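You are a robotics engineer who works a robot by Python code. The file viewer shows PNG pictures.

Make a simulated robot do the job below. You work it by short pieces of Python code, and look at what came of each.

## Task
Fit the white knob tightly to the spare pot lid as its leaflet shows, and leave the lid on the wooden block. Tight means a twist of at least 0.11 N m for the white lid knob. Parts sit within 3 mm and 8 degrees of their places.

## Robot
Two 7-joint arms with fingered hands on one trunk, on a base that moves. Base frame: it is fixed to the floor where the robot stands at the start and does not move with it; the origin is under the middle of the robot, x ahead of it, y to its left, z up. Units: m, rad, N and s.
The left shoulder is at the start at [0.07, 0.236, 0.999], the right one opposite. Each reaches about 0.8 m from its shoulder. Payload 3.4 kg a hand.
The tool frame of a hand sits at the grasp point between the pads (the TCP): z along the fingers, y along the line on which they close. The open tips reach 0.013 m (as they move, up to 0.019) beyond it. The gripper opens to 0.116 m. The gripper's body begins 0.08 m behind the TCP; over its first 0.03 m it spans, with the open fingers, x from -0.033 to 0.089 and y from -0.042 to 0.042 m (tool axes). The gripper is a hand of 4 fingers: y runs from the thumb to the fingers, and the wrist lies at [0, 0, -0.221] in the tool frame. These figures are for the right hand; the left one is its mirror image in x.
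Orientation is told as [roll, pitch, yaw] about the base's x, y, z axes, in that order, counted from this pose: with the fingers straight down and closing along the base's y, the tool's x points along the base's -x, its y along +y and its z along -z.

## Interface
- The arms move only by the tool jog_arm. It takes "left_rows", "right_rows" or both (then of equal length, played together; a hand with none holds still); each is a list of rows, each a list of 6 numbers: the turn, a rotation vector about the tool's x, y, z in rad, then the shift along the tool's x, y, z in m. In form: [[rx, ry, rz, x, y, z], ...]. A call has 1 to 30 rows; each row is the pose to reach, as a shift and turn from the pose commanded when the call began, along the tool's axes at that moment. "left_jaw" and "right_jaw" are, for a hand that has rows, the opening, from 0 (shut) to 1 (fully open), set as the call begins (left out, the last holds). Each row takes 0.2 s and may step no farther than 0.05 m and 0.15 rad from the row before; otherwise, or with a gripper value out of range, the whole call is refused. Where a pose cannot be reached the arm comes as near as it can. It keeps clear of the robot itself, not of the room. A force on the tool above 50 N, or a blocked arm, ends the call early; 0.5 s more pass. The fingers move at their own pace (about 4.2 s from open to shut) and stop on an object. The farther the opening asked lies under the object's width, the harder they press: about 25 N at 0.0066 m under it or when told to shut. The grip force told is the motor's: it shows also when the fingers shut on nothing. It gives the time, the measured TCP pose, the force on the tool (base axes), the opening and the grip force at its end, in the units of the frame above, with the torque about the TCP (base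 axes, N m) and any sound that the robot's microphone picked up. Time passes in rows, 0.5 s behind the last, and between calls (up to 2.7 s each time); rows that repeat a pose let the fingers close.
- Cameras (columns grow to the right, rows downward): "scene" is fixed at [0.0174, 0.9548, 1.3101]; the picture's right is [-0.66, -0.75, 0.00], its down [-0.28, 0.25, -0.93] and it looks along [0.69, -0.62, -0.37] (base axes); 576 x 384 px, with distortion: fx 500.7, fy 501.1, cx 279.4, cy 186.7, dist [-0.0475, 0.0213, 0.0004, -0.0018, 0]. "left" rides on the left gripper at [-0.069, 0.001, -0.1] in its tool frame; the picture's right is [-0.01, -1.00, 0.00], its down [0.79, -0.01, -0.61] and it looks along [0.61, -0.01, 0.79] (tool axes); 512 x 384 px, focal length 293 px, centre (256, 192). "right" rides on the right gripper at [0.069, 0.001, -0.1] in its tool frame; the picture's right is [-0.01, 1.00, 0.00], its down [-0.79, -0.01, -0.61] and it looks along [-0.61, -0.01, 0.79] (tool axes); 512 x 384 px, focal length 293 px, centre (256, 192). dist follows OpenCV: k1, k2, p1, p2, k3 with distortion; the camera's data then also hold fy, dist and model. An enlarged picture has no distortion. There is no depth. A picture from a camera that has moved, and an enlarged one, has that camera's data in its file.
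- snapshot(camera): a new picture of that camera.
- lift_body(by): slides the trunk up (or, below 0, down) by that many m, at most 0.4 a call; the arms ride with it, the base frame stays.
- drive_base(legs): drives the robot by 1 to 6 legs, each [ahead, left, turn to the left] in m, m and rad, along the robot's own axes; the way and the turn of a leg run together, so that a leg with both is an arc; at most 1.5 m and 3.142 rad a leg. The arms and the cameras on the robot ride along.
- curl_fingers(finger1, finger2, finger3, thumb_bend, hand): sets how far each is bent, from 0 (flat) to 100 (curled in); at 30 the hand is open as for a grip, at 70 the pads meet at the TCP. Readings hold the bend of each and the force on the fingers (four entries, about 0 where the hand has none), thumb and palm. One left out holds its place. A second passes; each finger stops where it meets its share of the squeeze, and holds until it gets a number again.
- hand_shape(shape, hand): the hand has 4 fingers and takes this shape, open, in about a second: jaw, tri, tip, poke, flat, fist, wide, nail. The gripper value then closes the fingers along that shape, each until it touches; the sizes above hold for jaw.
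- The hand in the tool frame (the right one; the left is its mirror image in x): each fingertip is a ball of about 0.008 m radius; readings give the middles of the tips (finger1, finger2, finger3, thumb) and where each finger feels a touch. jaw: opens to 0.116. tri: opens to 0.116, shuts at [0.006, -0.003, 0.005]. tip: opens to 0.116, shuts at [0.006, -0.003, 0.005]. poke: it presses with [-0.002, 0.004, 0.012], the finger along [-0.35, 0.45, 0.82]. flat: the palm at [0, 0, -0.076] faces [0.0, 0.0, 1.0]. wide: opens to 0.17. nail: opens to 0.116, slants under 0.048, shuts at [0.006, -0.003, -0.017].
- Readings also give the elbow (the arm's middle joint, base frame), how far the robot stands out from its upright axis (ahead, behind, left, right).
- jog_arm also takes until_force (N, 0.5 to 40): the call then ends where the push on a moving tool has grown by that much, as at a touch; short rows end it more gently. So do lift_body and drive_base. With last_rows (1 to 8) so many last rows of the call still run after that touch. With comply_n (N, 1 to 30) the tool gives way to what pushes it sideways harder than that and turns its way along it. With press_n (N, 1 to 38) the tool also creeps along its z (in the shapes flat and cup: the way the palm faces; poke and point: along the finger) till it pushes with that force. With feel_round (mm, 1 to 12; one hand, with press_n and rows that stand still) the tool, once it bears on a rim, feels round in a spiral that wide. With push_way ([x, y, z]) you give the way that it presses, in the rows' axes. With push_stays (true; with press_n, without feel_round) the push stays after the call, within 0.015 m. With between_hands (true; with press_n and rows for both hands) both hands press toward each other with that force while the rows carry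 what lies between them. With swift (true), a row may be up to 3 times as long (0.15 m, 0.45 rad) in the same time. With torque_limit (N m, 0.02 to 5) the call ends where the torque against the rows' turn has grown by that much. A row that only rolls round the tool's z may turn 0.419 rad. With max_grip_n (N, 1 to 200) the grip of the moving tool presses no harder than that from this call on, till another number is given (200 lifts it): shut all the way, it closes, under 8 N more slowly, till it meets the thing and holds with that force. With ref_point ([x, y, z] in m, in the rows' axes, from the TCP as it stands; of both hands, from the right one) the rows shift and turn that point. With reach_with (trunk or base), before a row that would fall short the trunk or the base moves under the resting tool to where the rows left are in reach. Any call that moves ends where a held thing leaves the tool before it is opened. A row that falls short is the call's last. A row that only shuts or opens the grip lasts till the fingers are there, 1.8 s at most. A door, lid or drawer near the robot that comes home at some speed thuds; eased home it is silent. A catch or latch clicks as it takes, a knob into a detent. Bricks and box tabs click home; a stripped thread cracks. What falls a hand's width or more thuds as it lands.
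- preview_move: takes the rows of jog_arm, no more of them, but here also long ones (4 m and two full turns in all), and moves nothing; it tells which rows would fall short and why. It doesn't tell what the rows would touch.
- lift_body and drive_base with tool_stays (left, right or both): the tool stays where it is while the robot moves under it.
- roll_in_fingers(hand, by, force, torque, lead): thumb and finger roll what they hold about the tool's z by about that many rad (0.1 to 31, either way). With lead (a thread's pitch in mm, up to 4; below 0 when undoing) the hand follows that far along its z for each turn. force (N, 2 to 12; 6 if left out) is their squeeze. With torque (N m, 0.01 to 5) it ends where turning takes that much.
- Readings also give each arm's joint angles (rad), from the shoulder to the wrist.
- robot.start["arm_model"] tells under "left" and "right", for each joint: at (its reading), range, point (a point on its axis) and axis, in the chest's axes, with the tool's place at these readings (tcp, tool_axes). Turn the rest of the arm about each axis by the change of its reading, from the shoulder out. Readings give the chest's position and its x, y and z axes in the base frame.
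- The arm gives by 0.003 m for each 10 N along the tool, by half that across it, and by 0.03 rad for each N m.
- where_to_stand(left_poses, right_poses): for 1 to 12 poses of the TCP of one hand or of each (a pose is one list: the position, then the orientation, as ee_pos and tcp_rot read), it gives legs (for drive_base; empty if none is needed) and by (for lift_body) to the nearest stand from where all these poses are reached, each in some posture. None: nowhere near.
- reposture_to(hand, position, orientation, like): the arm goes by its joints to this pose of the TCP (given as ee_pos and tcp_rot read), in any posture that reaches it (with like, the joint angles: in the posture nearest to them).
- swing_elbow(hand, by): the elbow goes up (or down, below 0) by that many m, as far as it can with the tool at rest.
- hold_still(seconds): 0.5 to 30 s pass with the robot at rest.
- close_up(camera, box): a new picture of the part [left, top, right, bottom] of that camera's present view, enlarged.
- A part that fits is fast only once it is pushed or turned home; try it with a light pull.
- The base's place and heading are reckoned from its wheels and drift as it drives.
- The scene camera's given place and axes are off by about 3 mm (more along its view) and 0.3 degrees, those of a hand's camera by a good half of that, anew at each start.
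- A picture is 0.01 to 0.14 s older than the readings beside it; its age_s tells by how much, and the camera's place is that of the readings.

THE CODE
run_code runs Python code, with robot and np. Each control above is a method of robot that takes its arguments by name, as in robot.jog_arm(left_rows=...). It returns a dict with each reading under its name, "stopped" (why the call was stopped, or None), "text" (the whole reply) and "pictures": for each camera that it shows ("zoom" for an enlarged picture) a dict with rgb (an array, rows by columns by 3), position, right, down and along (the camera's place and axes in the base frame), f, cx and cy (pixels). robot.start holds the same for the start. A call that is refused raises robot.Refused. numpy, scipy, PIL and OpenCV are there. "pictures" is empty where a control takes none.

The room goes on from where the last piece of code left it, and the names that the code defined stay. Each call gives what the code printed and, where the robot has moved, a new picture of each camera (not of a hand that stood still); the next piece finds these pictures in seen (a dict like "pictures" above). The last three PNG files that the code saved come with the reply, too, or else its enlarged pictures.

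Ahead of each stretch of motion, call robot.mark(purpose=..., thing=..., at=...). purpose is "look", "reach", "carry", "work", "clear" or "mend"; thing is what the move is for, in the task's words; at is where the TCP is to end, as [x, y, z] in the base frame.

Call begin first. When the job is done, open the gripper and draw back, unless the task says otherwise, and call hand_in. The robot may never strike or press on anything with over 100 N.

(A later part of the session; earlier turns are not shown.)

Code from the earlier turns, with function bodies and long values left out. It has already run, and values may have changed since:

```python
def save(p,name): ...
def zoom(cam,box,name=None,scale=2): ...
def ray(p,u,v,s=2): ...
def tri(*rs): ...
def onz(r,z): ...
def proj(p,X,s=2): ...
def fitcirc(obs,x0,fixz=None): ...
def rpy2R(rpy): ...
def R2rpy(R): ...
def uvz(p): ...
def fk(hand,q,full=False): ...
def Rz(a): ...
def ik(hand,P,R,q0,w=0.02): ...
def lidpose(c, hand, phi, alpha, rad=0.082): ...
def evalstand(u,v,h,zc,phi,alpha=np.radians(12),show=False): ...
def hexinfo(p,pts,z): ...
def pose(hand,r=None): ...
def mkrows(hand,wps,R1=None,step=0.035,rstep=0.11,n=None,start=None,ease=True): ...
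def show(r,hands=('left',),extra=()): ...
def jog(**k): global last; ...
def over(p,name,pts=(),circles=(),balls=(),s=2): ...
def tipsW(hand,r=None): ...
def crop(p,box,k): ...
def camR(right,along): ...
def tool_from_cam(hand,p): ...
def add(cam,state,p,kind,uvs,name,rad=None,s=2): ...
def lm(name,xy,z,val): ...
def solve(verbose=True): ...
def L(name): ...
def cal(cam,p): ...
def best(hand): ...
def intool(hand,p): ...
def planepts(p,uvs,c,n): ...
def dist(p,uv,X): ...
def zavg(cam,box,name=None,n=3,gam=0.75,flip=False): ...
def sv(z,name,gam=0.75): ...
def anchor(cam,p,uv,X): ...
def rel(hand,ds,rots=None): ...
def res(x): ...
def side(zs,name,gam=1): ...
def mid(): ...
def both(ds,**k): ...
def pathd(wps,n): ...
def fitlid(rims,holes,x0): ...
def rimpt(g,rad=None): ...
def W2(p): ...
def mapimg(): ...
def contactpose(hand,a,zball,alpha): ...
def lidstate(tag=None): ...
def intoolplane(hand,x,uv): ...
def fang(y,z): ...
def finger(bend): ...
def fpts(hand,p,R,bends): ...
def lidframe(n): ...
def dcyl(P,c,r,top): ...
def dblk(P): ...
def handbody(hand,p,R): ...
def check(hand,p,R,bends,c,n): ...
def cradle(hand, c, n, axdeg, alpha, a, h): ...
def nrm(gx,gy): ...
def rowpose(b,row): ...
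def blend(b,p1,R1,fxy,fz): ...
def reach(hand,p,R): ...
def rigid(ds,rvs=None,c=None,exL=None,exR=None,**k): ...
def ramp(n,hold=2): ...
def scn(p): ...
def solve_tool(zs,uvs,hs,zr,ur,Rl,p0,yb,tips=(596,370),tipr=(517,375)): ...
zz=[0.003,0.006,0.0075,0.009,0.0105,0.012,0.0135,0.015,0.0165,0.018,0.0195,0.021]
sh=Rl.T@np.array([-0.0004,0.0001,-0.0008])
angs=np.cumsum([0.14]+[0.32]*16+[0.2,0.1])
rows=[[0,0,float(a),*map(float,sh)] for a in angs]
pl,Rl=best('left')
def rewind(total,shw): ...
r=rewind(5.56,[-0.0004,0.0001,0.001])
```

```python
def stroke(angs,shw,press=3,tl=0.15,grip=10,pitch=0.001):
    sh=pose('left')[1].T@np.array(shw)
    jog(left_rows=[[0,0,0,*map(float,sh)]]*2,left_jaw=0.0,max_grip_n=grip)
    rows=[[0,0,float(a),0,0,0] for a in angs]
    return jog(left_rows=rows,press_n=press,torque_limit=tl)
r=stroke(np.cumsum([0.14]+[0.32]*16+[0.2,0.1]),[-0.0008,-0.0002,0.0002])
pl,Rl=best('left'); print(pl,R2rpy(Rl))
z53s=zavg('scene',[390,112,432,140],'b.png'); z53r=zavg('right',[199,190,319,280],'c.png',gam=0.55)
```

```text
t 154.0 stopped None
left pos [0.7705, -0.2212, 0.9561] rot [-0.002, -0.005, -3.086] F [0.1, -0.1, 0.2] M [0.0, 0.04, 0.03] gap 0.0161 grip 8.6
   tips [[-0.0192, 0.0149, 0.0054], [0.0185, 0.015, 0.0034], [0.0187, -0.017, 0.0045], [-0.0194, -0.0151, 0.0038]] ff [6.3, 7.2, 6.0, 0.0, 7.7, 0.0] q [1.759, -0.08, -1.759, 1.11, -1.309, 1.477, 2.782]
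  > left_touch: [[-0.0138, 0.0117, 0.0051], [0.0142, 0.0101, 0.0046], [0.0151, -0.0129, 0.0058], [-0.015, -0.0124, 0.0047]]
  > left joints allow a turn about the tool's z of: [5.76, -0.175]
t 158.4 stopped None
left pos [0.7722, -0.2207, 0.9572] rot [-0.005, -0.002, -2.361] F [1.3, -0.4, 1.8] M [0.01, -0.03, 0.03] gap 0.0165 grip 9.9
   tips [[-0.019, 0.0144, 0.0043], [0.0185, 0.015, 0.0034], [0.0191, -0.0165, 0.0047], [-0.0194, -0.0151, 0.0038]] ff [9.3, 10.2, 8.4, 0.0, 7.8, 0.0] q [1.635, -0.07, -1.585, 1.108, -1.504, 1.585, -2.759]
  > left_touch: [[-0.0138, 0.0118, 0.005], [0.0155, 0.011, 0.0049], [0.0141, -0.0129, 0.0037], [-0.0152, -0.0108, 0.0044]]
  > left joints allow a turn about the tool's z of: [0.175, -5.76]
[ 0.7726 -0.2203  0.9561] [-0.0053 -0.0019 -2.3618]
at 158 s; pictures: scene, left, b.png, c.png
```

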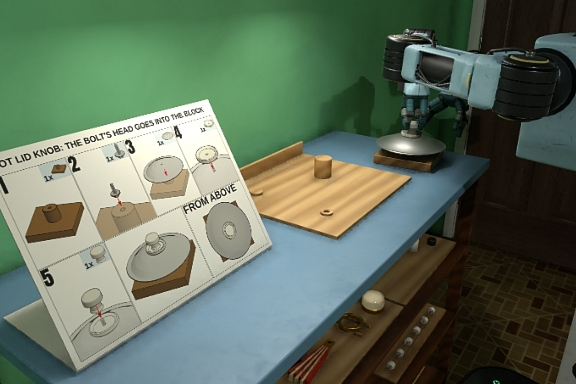

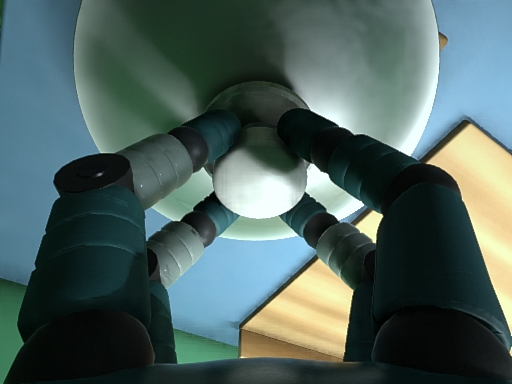

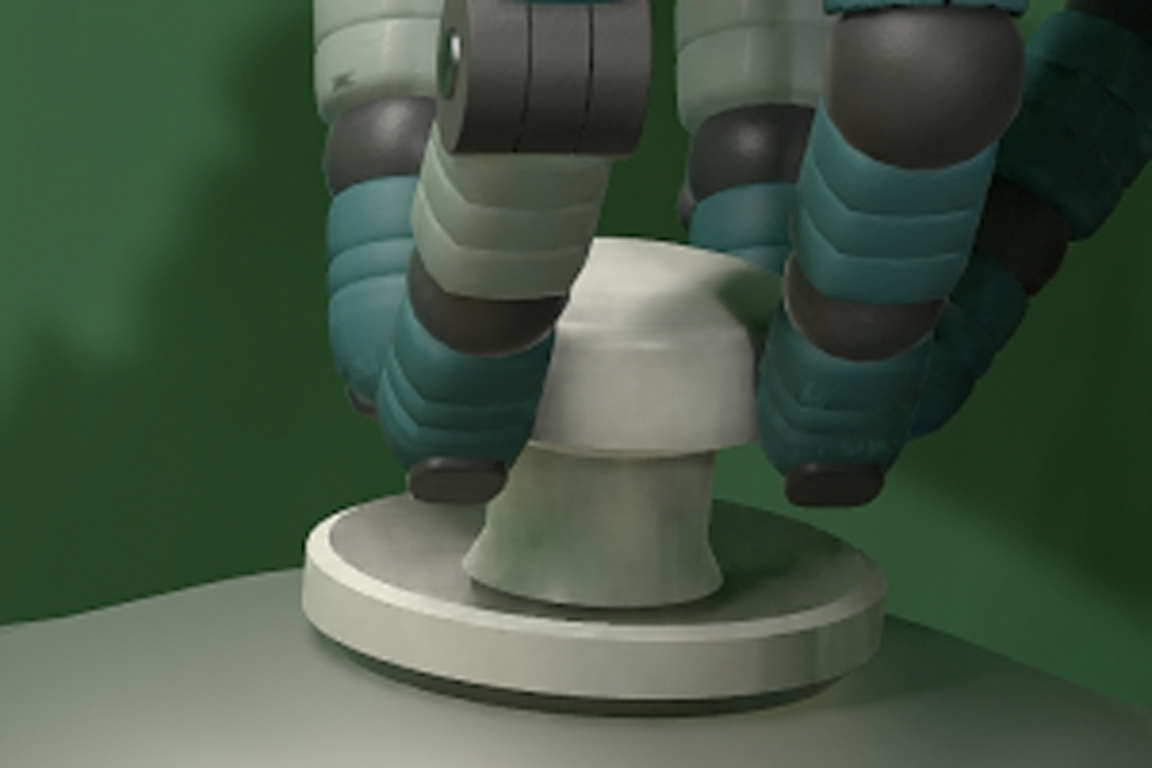

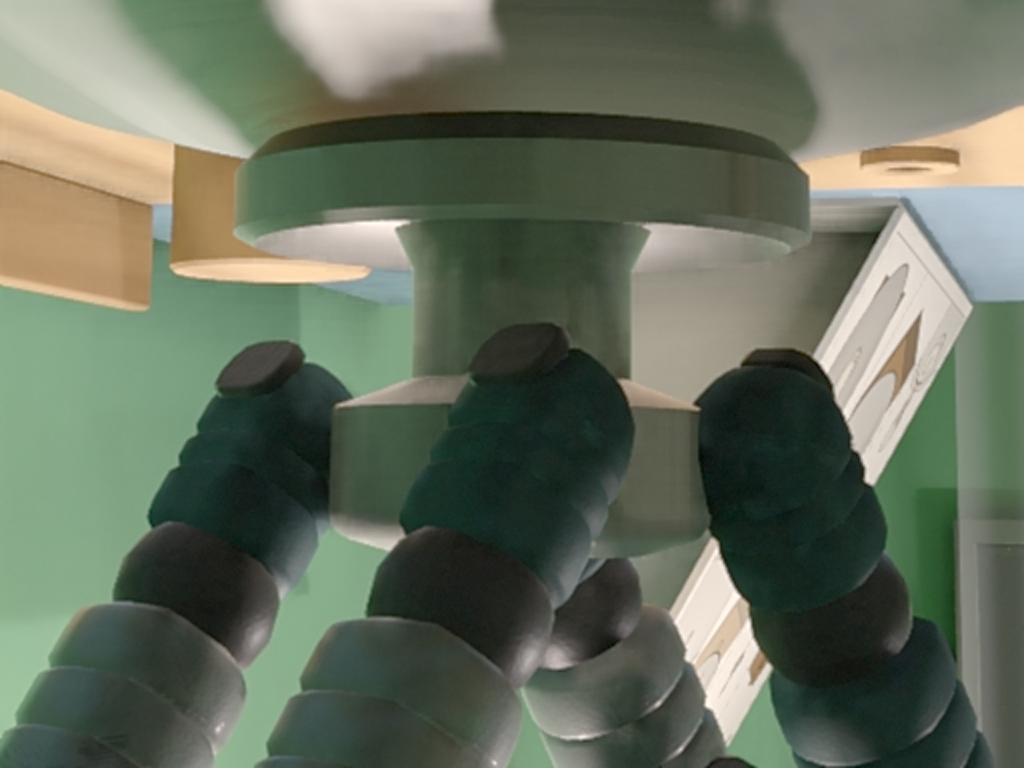

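```python
r=rewind(5.56,[0.0002,0.0,0.002])
r=stroke(np.cumsum([0.14]+[0.32]*8+[0.256]*10+[0.2,0.1]),[0,0,0])
pl,Rl=best('left'); print(pl,R2rpy(Rl))
z54s=zavg('scene',[390,112,432,140],'b.png'); z54r=zavg('right',[199,190,319,280],'c.png',gam=0.55)
```

```text
t 163.0 stopped None
left pos [0.7725, -0.2213, 0.9567] rot [0.001, -0.004, -3.081] F [0.4, 0.5, -0.3] M [-0.01, -0.03, -0.01] gap 0.0346 grip 0.1
   tips [[-0.0192, 0.0241, 0.0054], [0.019, 0.0245, 0.0041], [0.019, -0.0239, 0.004], [-0.0178, -0.0238, 0.0036]] ff [0.0, 0.0, 0.0, 0.0, 0.0, 0.0] q [1.724, -0.073, -1.71, 1.112, -1.363, 1.503, 2.793]
  > left joints allow a turn about the tool's z of: [5.76, -0.175]
t 165.9 stopped None
left pos [0.7725, -0.2214, 0.9564] rot [0.002, -0.006, -3.083] F [-1.1, -0.3, -0.4] M [-0.01, 0.01, 0.01] gap 0.019 grip 9.7
   tips [[-0.0192, 0.015, 0.0044], [0.0194, 0.0137, 0.0042], [0.0186, -0.0161, 0.0045], [-0.0194, -0.0168, 0.0042]] ff [8.4, 6.9, 8.2, 0.0, 7.8, 0.1] q [1.724, -0.073, -1.71, 1.112, -1.363, 1.503, 2.791]
  > left_mean force: [-0.23, -0.26, 0.02]
  > left_touch: [[-0.0141, 0.0112, 0.0052], [0.0142, 0.0098, 0.0054], [0.0136, -0.0122, 0.0053], [-0.0135, -0.0131, 0.0045]]
  > right_mean force: [0.15, -0.02, 0.06]
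  > left joints allow a turn about the tool's z of: [5.76, -0.175]
t 170.8 stopped None
left pos [0.7717, -0.22, 0.955] rot [-0.004, -0.004, -2.357] F [1.1, -0.6, 2.1] M [-0.03, 0.03, -0.01] gap 0.0183 grip 9.8
   tips [[-0.0192, 0.015, 0.0044], [0.0194, 0.0137, 0.0042], [0.0182, -0.0153, 0.0038], [-0.0183, -0.0155, 0.004]] ff [10.0, 8.6, 9.4, 0.1, 8.5, 0.0] q [1.627, -0.065, -1.574, 1.114, -1.517, 1.588, -2.754]
  > left_touch: [[-0.0139, 0.011, 0.0053], [0.0139, 0.0103, 0.0062], [0.0137, -0.0121, 0.0044], [-0.0147, -0.0124, 0.0033]]
  > left joints allow a turn about the tool's z of: [0.175, -5.76]
[ 0.7731 -0.2202  0.9554] [-0.0024 -0.0031 -2.3559]
at 171 s; pictures: scene, b.png, c.png
```

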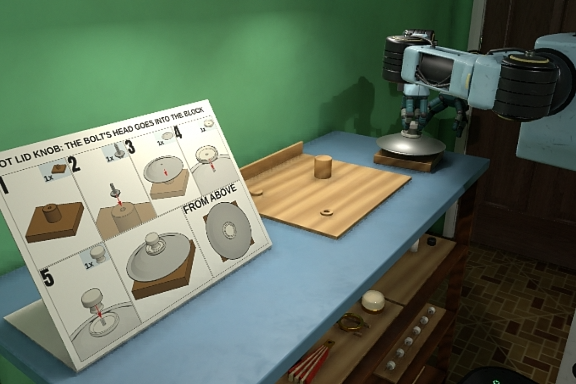

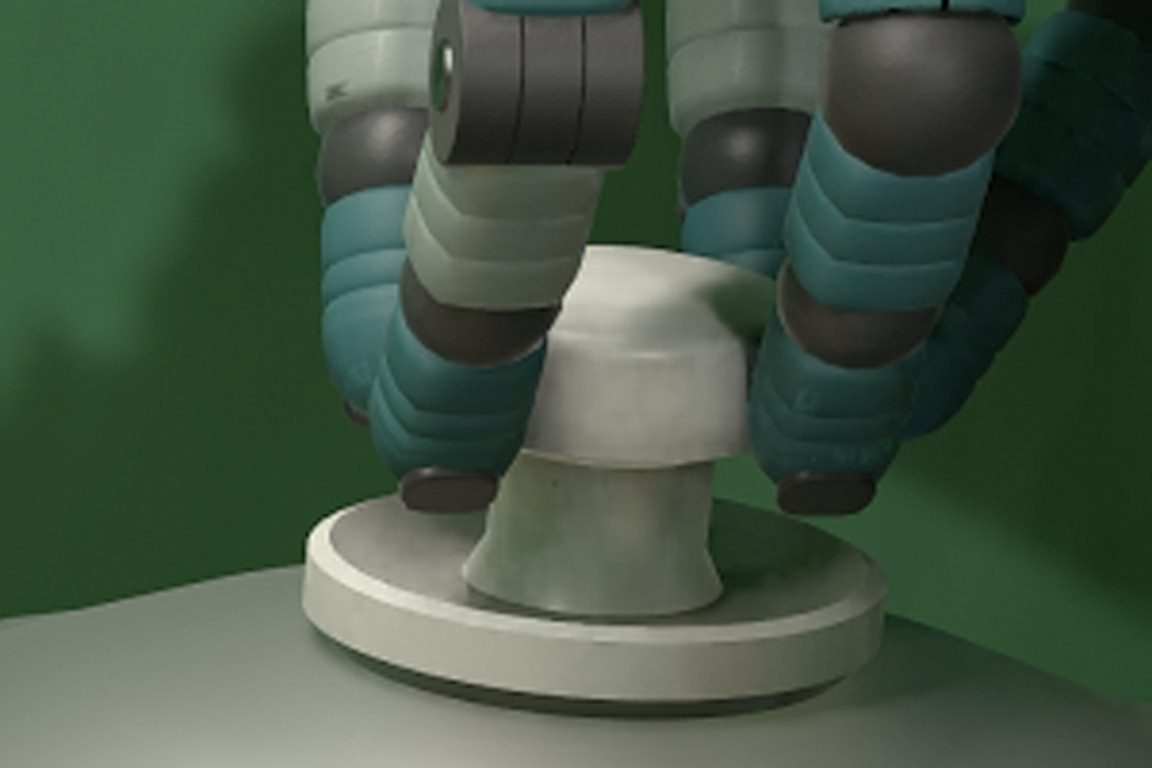

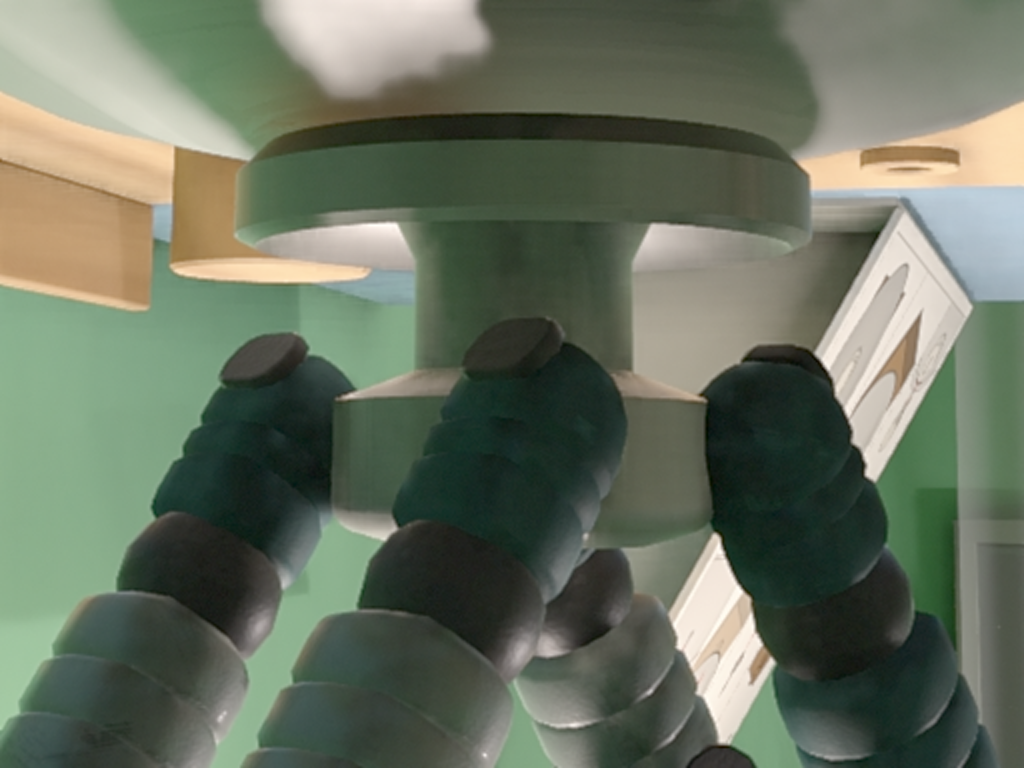

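```python
r=rewind(5.56,[0.0,0.0,0.002])
r=stroke(np.cumsum([0.14]+[0.25]*8+[0.16]*21),[0,0,0],tl=0.10)
pl,Rl=best('left'); print(pl,R2rpy(Rl))
z55s=zavg('scene',[390,112,432,140],'b.png'); z55r=zavg('right',[199,190,319,280],'c.png',gam=0.55); z55b=zavg('scene',[360,110,465,180],'a.png')
```

```text
t 175.2 stopped None
left pos [0.7709, -0.2206, 0.9563] rot [0.002, -0.005, -3.078] F [-0.6, -0.2, -0.2] M [-0.01, 0.01, 0.0] gap 0.0312 grip 0.1
   tips [[-0.0184, 0.0235, 0.0047], [0.0192, 0.0239, 0.0038], [0.0194, -0.0242, 0.004], [-0.0192, -0.0228, 0.0056]] ff [0.0, 0.1, 0.0, 0.1, 0.1, 0.0] q [1.707, -0.068, -1.686, 1.119, -1.391, 1.518, 2.803]
  > left joints allow a turn about the tool's z of: [5.76, -0.175]
t 176.8 stopped None
left pos [0.7721, -0.2212, 0.957] rot [0.0, -0.005, -3.082] F [0.3, -0.1, -0.2] M [0.01, 0.04, 0.0] gap 0.0187 grip 6.7
   tips [[-0.0191, 0.0162, 0.0037], [0.0183, 0.015, 0.0035], [0.0192, -0.0157, 0.0042], [-0.0194, -0.0161, 0.0039]] ff [4.5, 5.2, 4.3, 0.0, 4.9, 0.0] q [1.705, -0.07, -1.686, 1.115, -1.393, 1.517, 2.8]
  > left_mean force: [0.03, 0.38, -0.17]
  > left_touch: [[-0.0141, 0.0123, 0.0051], [0.0149, 0.0114, 0.0043], [0.014, -0.0118, 0.0049], [-0.0146, -0.0121, 0.0051]]
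  > right_mean force: [-0.15, 0.04, -0.03]
  > left joints allow a turn about the tool's z of: [5.76, -0.175]
t 183.4 stopped None
left pos [0.7721, -0.2197, 0.9548] rot [-0.004, -0.001, -2.299] F [0.2, 0.2, 2.0] M [-0.03, 0.01, 0.02] gap 0.0181 grip 10.2
   tips [[-0.0189, 0.0146, 0.0043], [0.0183, 0.015, 0.0035], [0.0192, -0.0144, 0.0045], [-0.0191, -0.0153, 0.003]] ff [7.6, 9.3, 7.8, 0.0, 9.0, 0.0] q [1.623, -0.066, -1.573, 1.115, -1.522, 1.59, -2.695]
  > left_touch: [[-0.0149, 0.0108, 0.005], [0.0141, 0.0109, 0.005], [0.0153, -0.0108, 0.0047], [-0.0146, -0.0106, 0.004]]
  > left joints allow a turn about the tool's z of: [0.175, -5.76]
[ 0.7729 -0.22    0.9551] [-0.0038 -0.0006 -2.3004]
at 183 s; pictures: scene, left, b.png, c.png, a.png
```

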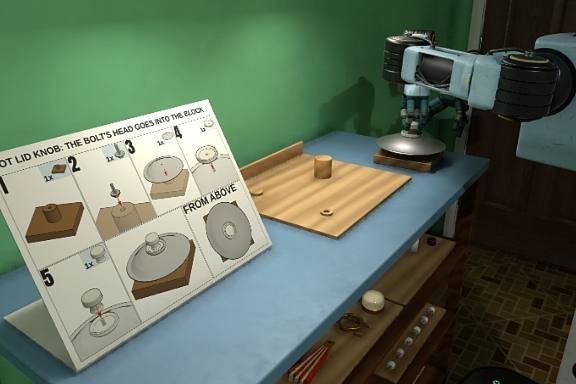

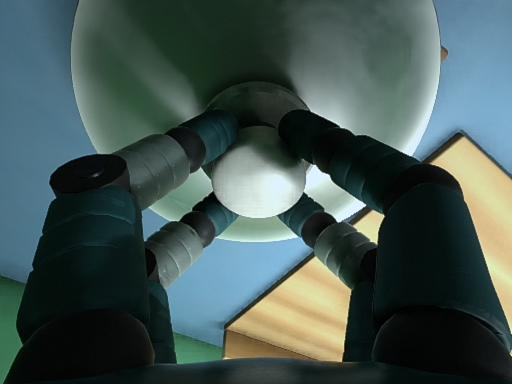

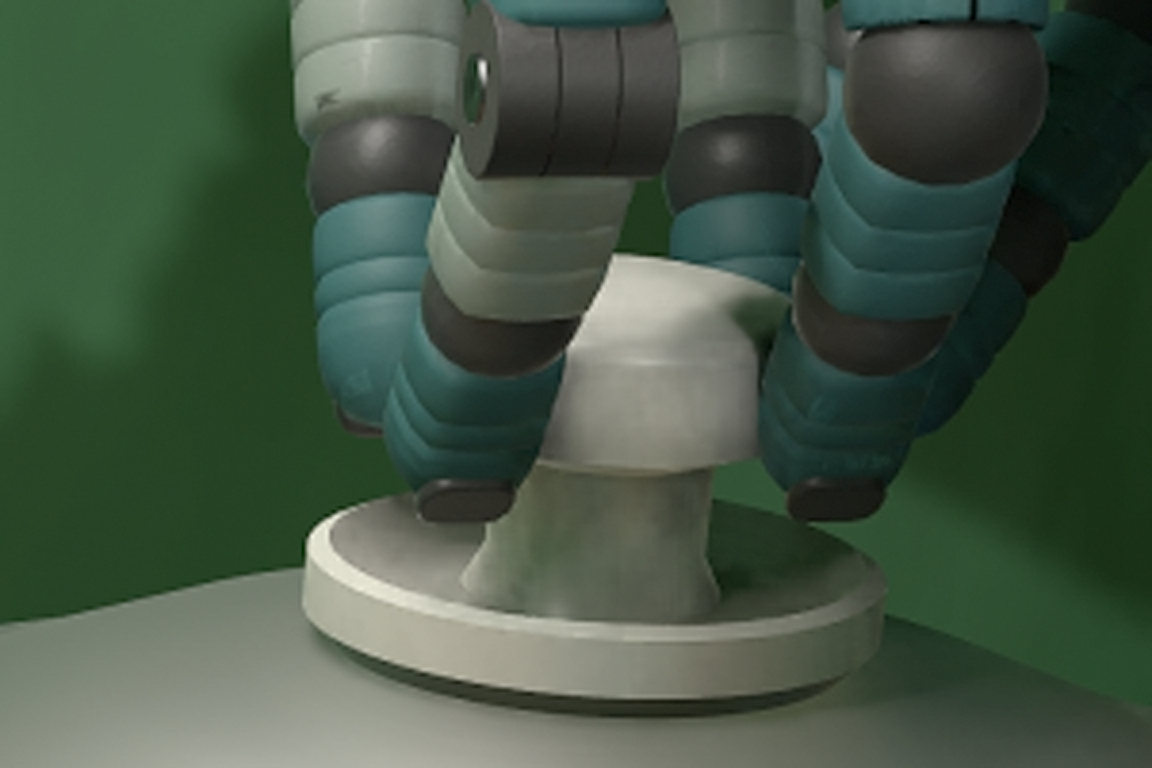

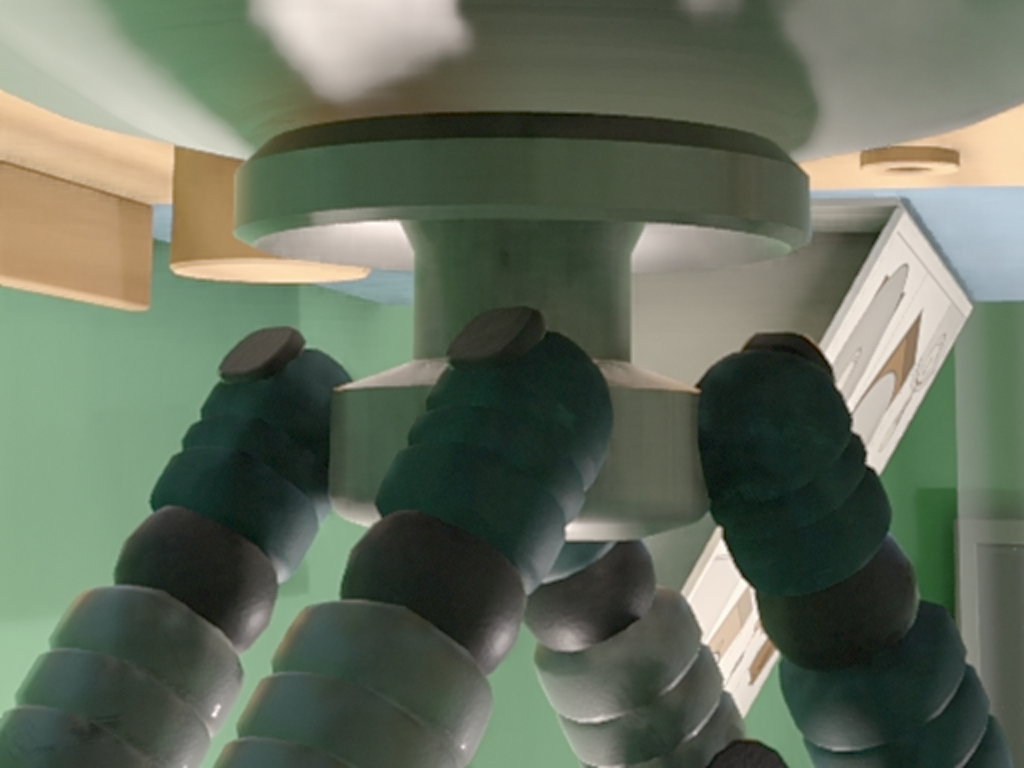

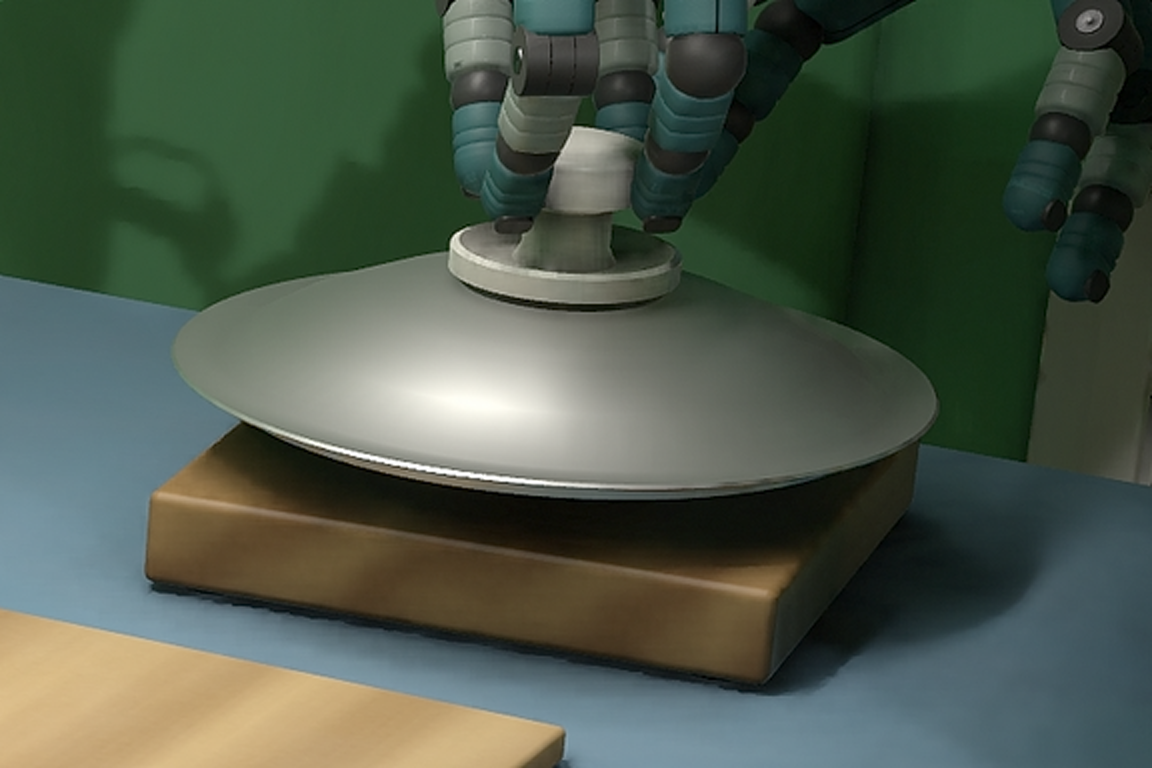

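```python
r=rewind(4.0,[0.0,0.0,0.002])
r=stroke(np.cumsum([0.1]*30),[0,0,0],tl=0.12,press=5,grip=12)
print([l for l in r['text'].split('\n') if not l.startswith(('left_','right_'))])
pl,Rl=best('left'); print(pl,R2rpy(Rl))
z56s=zavg('scene',[390,112,432,140],'b.png'); z56r=zavg('right',[199,190,319,280],'c.png',gam=0.55); z56b=zavg('scene',[360,110,465,180],'a.png')
```

```text
t 187.2 stopped None
left pos [0.7717, -0.2198, 0.9551] rot [0.007, 0.001, 1.703] F [-0.4, -1.0, 0.5] M [-0.01, -0.02, 0.0] gap 0.032 grip 0.1
   tips [[-0.0192, 0.0236, 0.0039], [0.019, 0.0244, 0.0038], [0.0183, -0.0244, 0.0033], [-0.0176, -0.0243, 0.0057]] ff [0.0, 0.0, 0.0, 0.1, 0.0, 0.0] q [1.665, -0.066, -1.632, 1.114, -1.454, 1.55, 1.302]
  > left joints allow a turn about the tool's z of: [4.189, -1.745]
t 189.2 stopped None
left pos [0.7713, -0.2196, 0.955] rot [0.007, 0.0, 1.702] F [-0.8, 0.4, 0.9] M [0.02, 0.05, 0.03] gap 0.0197 grip 10.3
   tips [[-0.0191, 0.0162, 0.0044], [0.0183, 0.0144, 0.0043], [0.0198, -0.0152, 0.0035], [-0.0188, -0.0167, 0.0043]] ff [7.9, 5.8, 5.9, 0.0, 5.6, 0.0] q [1.665, -0.066, -1.632, 1.115, -1.454, 1.552, 1.302]
  > left_mean force: [-0.28, -0.2, -0.12]
  > left_touch: [[-0.0146, 0.0121, 0.0045], [0.0139, 0.0093, 0.0039], [0.0137, -0.0118, 0.004], [-0.0138, -0.013, 0.004]]
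  > right_mean force: [0.06, -0.06, -0.05]
  > left joints allow a turn about the tool's z of: [4.189, -1.745]
t 196.0 stopped None
left pos [0.7718, -0.2191, 0.9544] rot [0.003, 0.001, -1.3] F [-0.6, 1.9, 3.9] M [0.06, 0.0, 0.01] gap 0.0197 grip 11.7
   tips [[-0.0189, 0.0148, 0.0041], [0.0186, 0.0127, 0.0036], [0.0185, -0.0143, 0.0032], [-0.0187, -0.0158, 0.0033]] ff [10.7, 10.1, 11.0, 0.1, 10.5, 0.0] q [1.628, -0.065, -1.583, 1.117, -1.515, 1.581, -1.696]
  > left_touch: [[-0.0137, 0.0129, 0.0041], [0.0139, 0.0096, 0.0033], [0.0142, -0.0112, 0.0037], [-0.0148, -0.0125, 0.0035]]
  > left joints allow a turn about the tool's z of: [1.222, -4.712]
['time: 196.0', "left joints allow a turn about the tool's z of: [1.222, -4.712]", 'trunk travel left (down, up): [-0.664, 0.276]', 'robot x, y, heading: [0.2862, -0.1399, -0.0]', 'stands out: [0.554, 0.263, 0.291, 0.546]', 'chest position: [0.2872, -0.1411, 1.157]', 'chest axes: [[1.0, 0.0054, -0.0022], [-0.0054, 1.0, 0.0011], [0.0022, -0.0011, 1.0]]']
[ 0.7717 -0.2193  0.9548] [ 0.0013  0.0007 -1.3003]
at 196 s; pictures: scene, left, b.png, c.png, a.png
```

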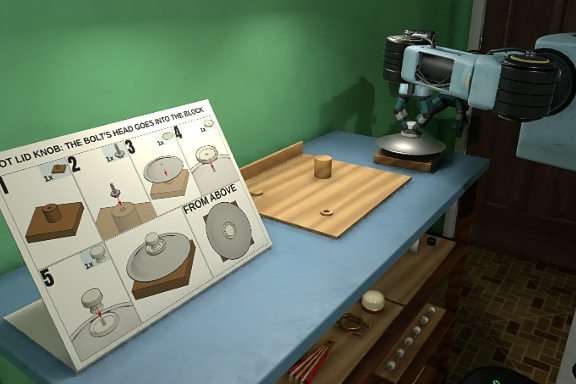

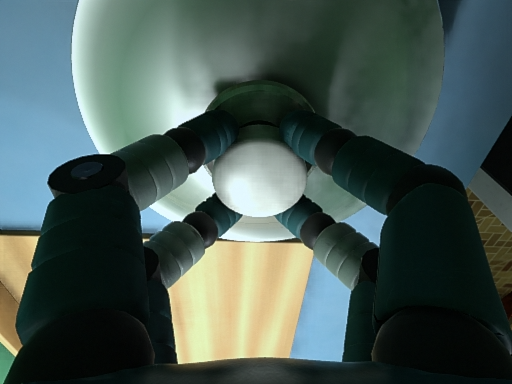

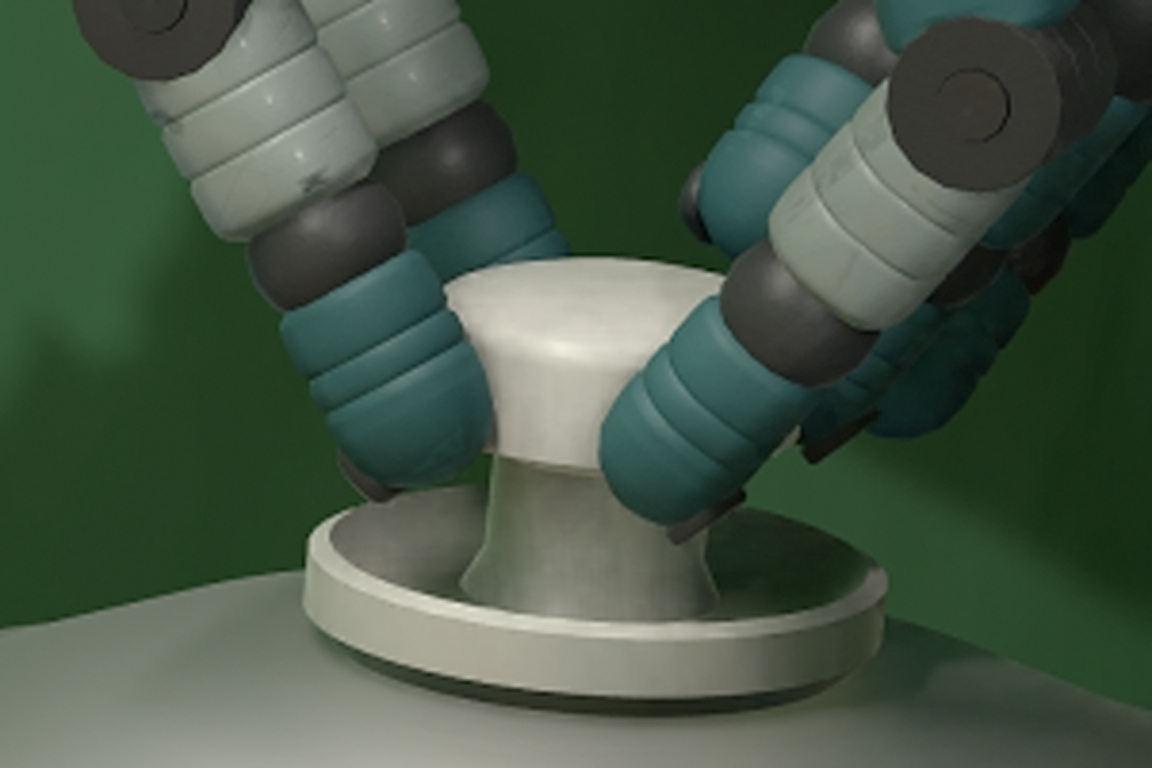

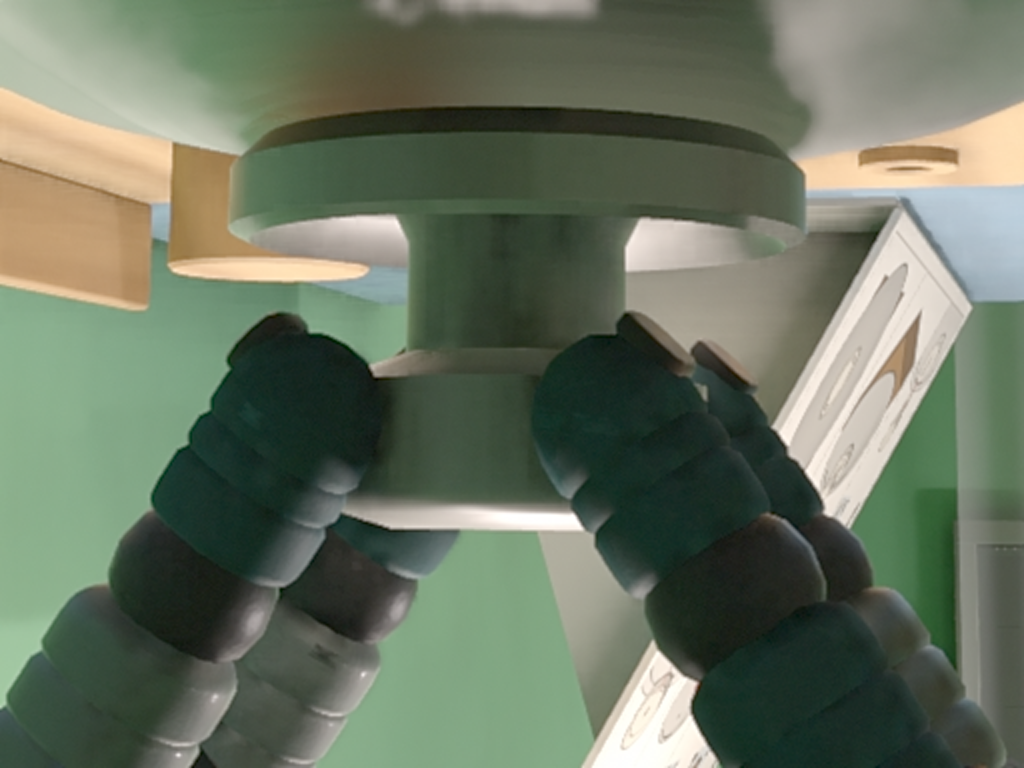

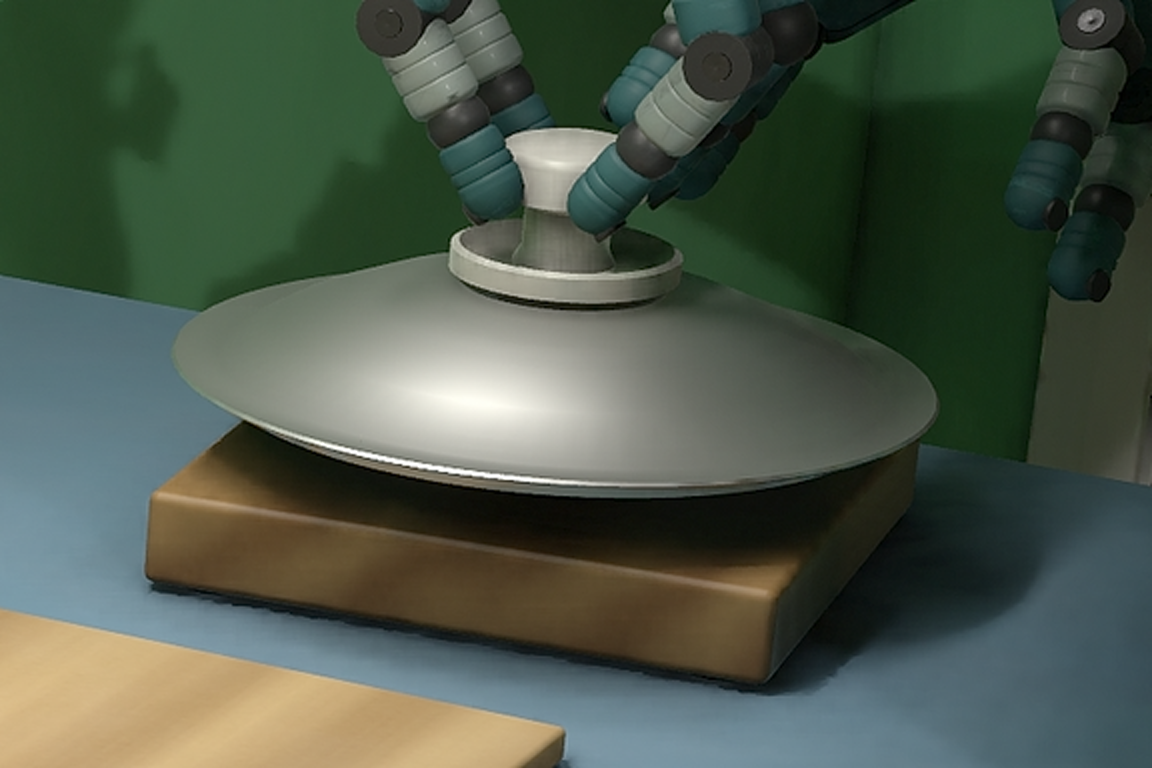

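```python
rows=[[0,0,float(a),0,0,0] for a in np.cumsum([0.1]*11)]
r=jog(left_rows=rows,press_n=5,torque_limit=0.12)
z57s=zavg('scene',[396,122,426,142],'b.png'); z57r=zavg('right',[199,190,319,280],'c.png',gam=0.55); z57l=zavg('left',[216,90,304,156],'a.png',gam=0.5)
```

```text
t 198.8 stopped None
left pos [0.7717, -0.22, 0.9553] rot [-0.004, 0.004, -2.394] F [0.5, 1.3, 3.4] M [0.0, -0.03, 0.05] gap 0.0198 grip 12.3
   tips [[-0.0192, 0.0153, 0.0027], [0.0186, 0.0127, 0.0036], [0.0185, -0.0143, 0.0032], [-0.0187, -0.0158, 0.0033]] ff [11.0, 10.4, 10.9, 0.0, 10.9, 0.1] q [1.62, -0.07, -1.571, 1.11, -1.527, 1.592, -2.793]
  > left_touch: [[-0.0135, 0.0118, 0.0038], [0.0141, 0.0105, 0.0037], [0.0145, -0.0118, 0.004], [-0.0153, -0.0118, 0.0038]]
  > left joints allow a turn about the tool's z of: [0.175, -5.76]
at 199 s; pictures: scene, left, b.png, c.png, a.png
```

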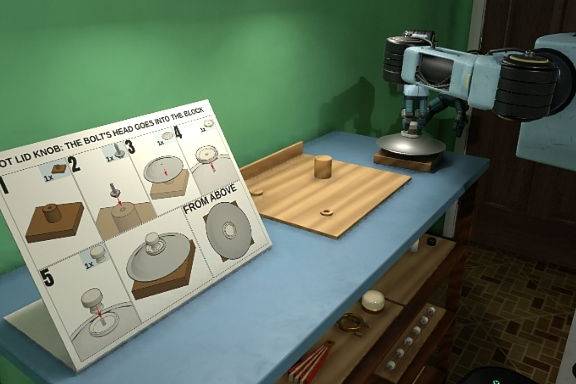

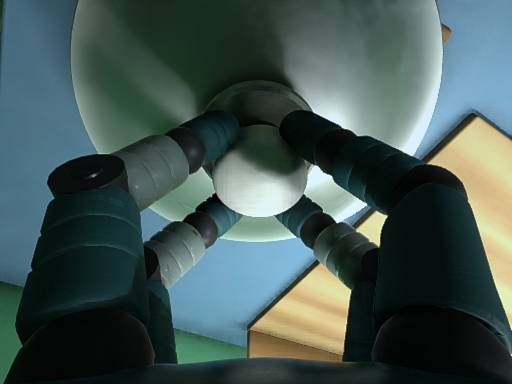

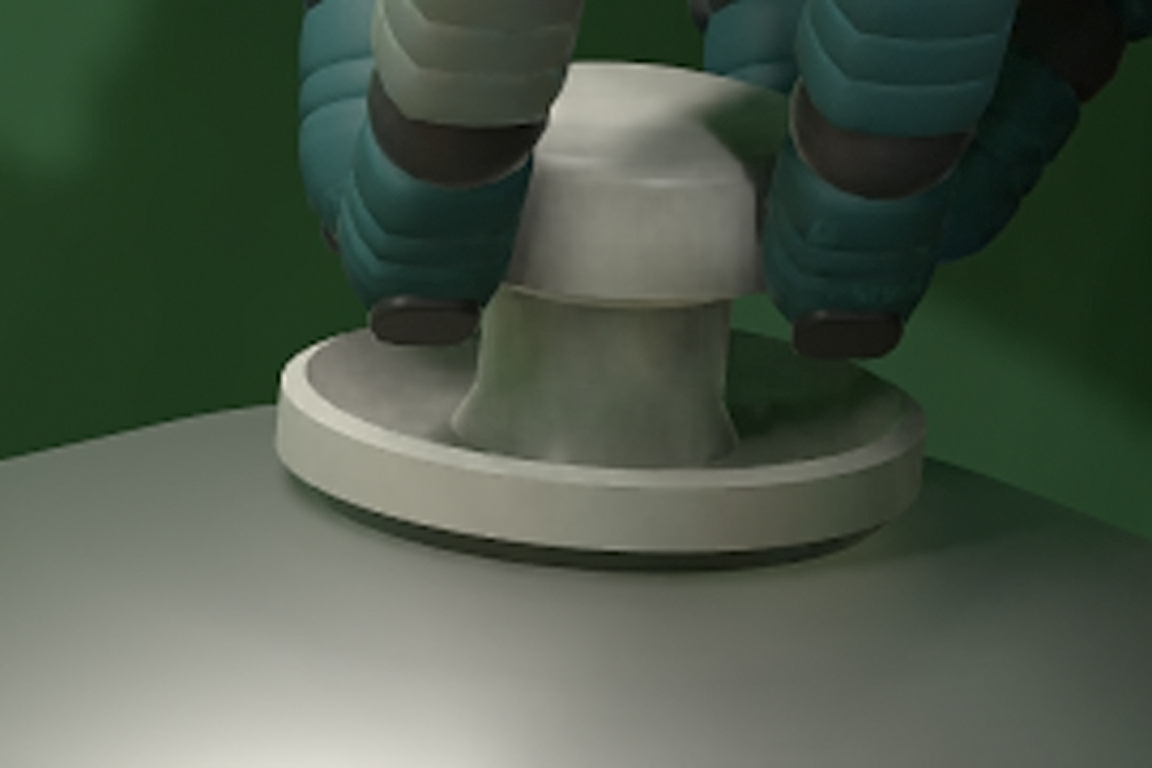

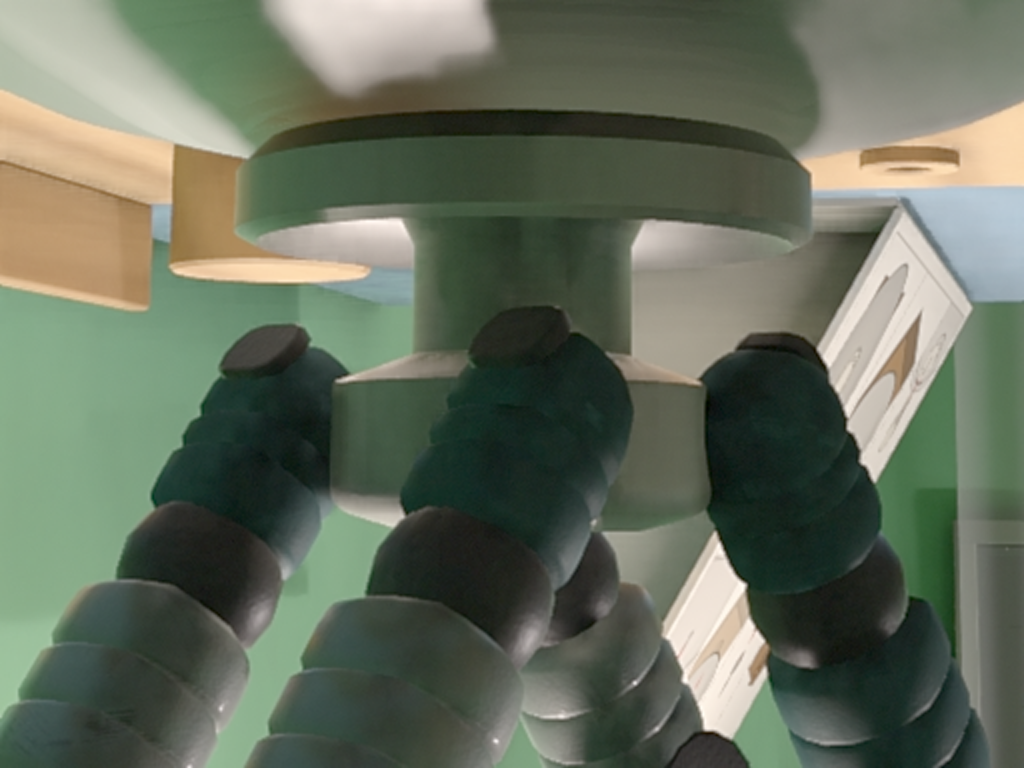

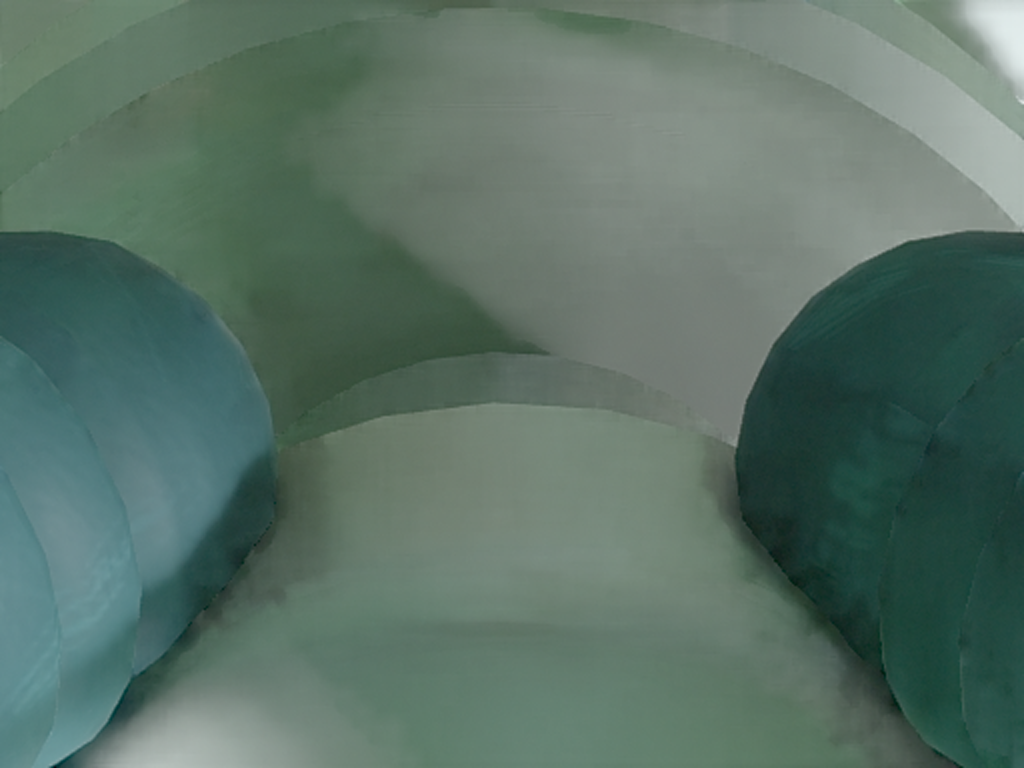

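```python
r=rewind(4.0,[0.0,0.0003,0.0018])
r=stroke(np.cumsum([0.08]*15+[0.11]*15),[0,0,0],tl=0.13,press=5,grip=12)
print([l for l in r['text'].split('\n') if not l.startswith(('left_','right_'))])
pl,Rl=best('left'); print(pl,R2rpy(Rl))
z58s=zavg('scene',[396,122,426,142],'b.png'); z58r=zavg('right',[199,190,319,280],'c.png',gam=0.55); z58b=zavg('scene',[360,110,465,180],'a.png')
```

```text
t 202.9 stopped None
left pos [0.7715, -0.2204, 0.9537] rot [0.003, 0.0, 1.608] F [1.4, 0.5, 0.2] M [-0.02, 0.03, 0.03] gap 0.0304 grip 0.1
   tips [[-0.0197, 0.0224, 0.0051], [0.0187, 0.0236, 0.0054], [0.0188, -0.0234, 0.0046], [-0.0194, -0.0229, 0.0053]] ff [0.0, 0.0, 0.1, 0.0, 0.0, 0.1] q [1.658, -0.065, -1.625, 1.119, -1.466, 1.552, 1.21]
  > left joints allow a turn about the tool's z of: [4.189, -1.745]
t 204.0 stopped None
left pos [0.7715, -0.2202, 0.9534] rot [0.001, 0.0, 1.603] F [0.0, -1.0, 0.3] M [0.02, 0.0, -0.01] gap 0.0172 grip 8.2
   tips [[-0.0188, 0.0164, 0.0044], [0.0188, 0.0154, 0.0046], [0.0191, -0.0146, 0.004], [-0.0189, -0.0156, 0.0042]] ff [6.4, 6.6, 6.0, 0.0, 6.5, 0.0] q [1.658, -0.065, -1.627, 1.119, -1.466, 1.553, 1.208]
  > left_mean force: [0.21, -0.03, 0.25]
  > left_touch: [[-0.0154, 0.0116, 0.0046], [0.0147, 0.0112, 0.0052], [0.015, -0.0115, 0.0045], [-0.0146, -0.0117, 0.0047]]
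  > right_mean force: [-0.06, 0.08, 0.04]
  > left joints allow a turn about the tool's z of: [4.189, -1.745]
t 212.3 stopped None
left pos [0.7717, -0.2205, 0.9526] rot [-0.006, 0.001, -1.247] F [-0.8, 2.7, 6.9] M [0.01, 0.03, 0.05] gap 0.0169 grip 12.4
   tips [[-0.0188, 0.0164, 0.0044], [0.019, 0.0142, 0.0032], [0.0191, -0.0146, 0.004], [-0.0188, -0.0147, 0.0048]] ff [10.7, 12.3, 10.9, 0.0, 14.3, 0.1] q [1.623, -0.068, -1.583, 1.108, -1.515, 1.581, -1.646]
  > left_touch: [[-0.0151, 0.0115, 0.0043], [0.0149, 0.0106, 0.0053], [0.0136, -0.0117, 0.0047], [-0.0151, -0.0114, 0.004]]
  > left joints allow a turn about the tool's z of: [1.222, -4.712]
['time: 212.3', "left joints allow a turn about the tool's z of: [1.222, -4.712]", 'trunk travel left (down, up): [-0.663, 0.277]', 'robot x, y, heading: [0.2862, -0.1399, -0.0]', 'stands out: [0.554, 0.263, 0.291, 0.546]', 'chest position: [0.2883, -0.1428, 1.1573]', 'chest axes: [[1.0, 0.0054, -0.002], [-0.0054, 1.0, 0.0011], [0.002, -0.0011, 1.0]]']
[ 0.7727 -0.2202  0.9532] [-0.0034  0.0019 -1.2466]
at 212 s; pictures: scene, left, b.png, c.png, a.png
```

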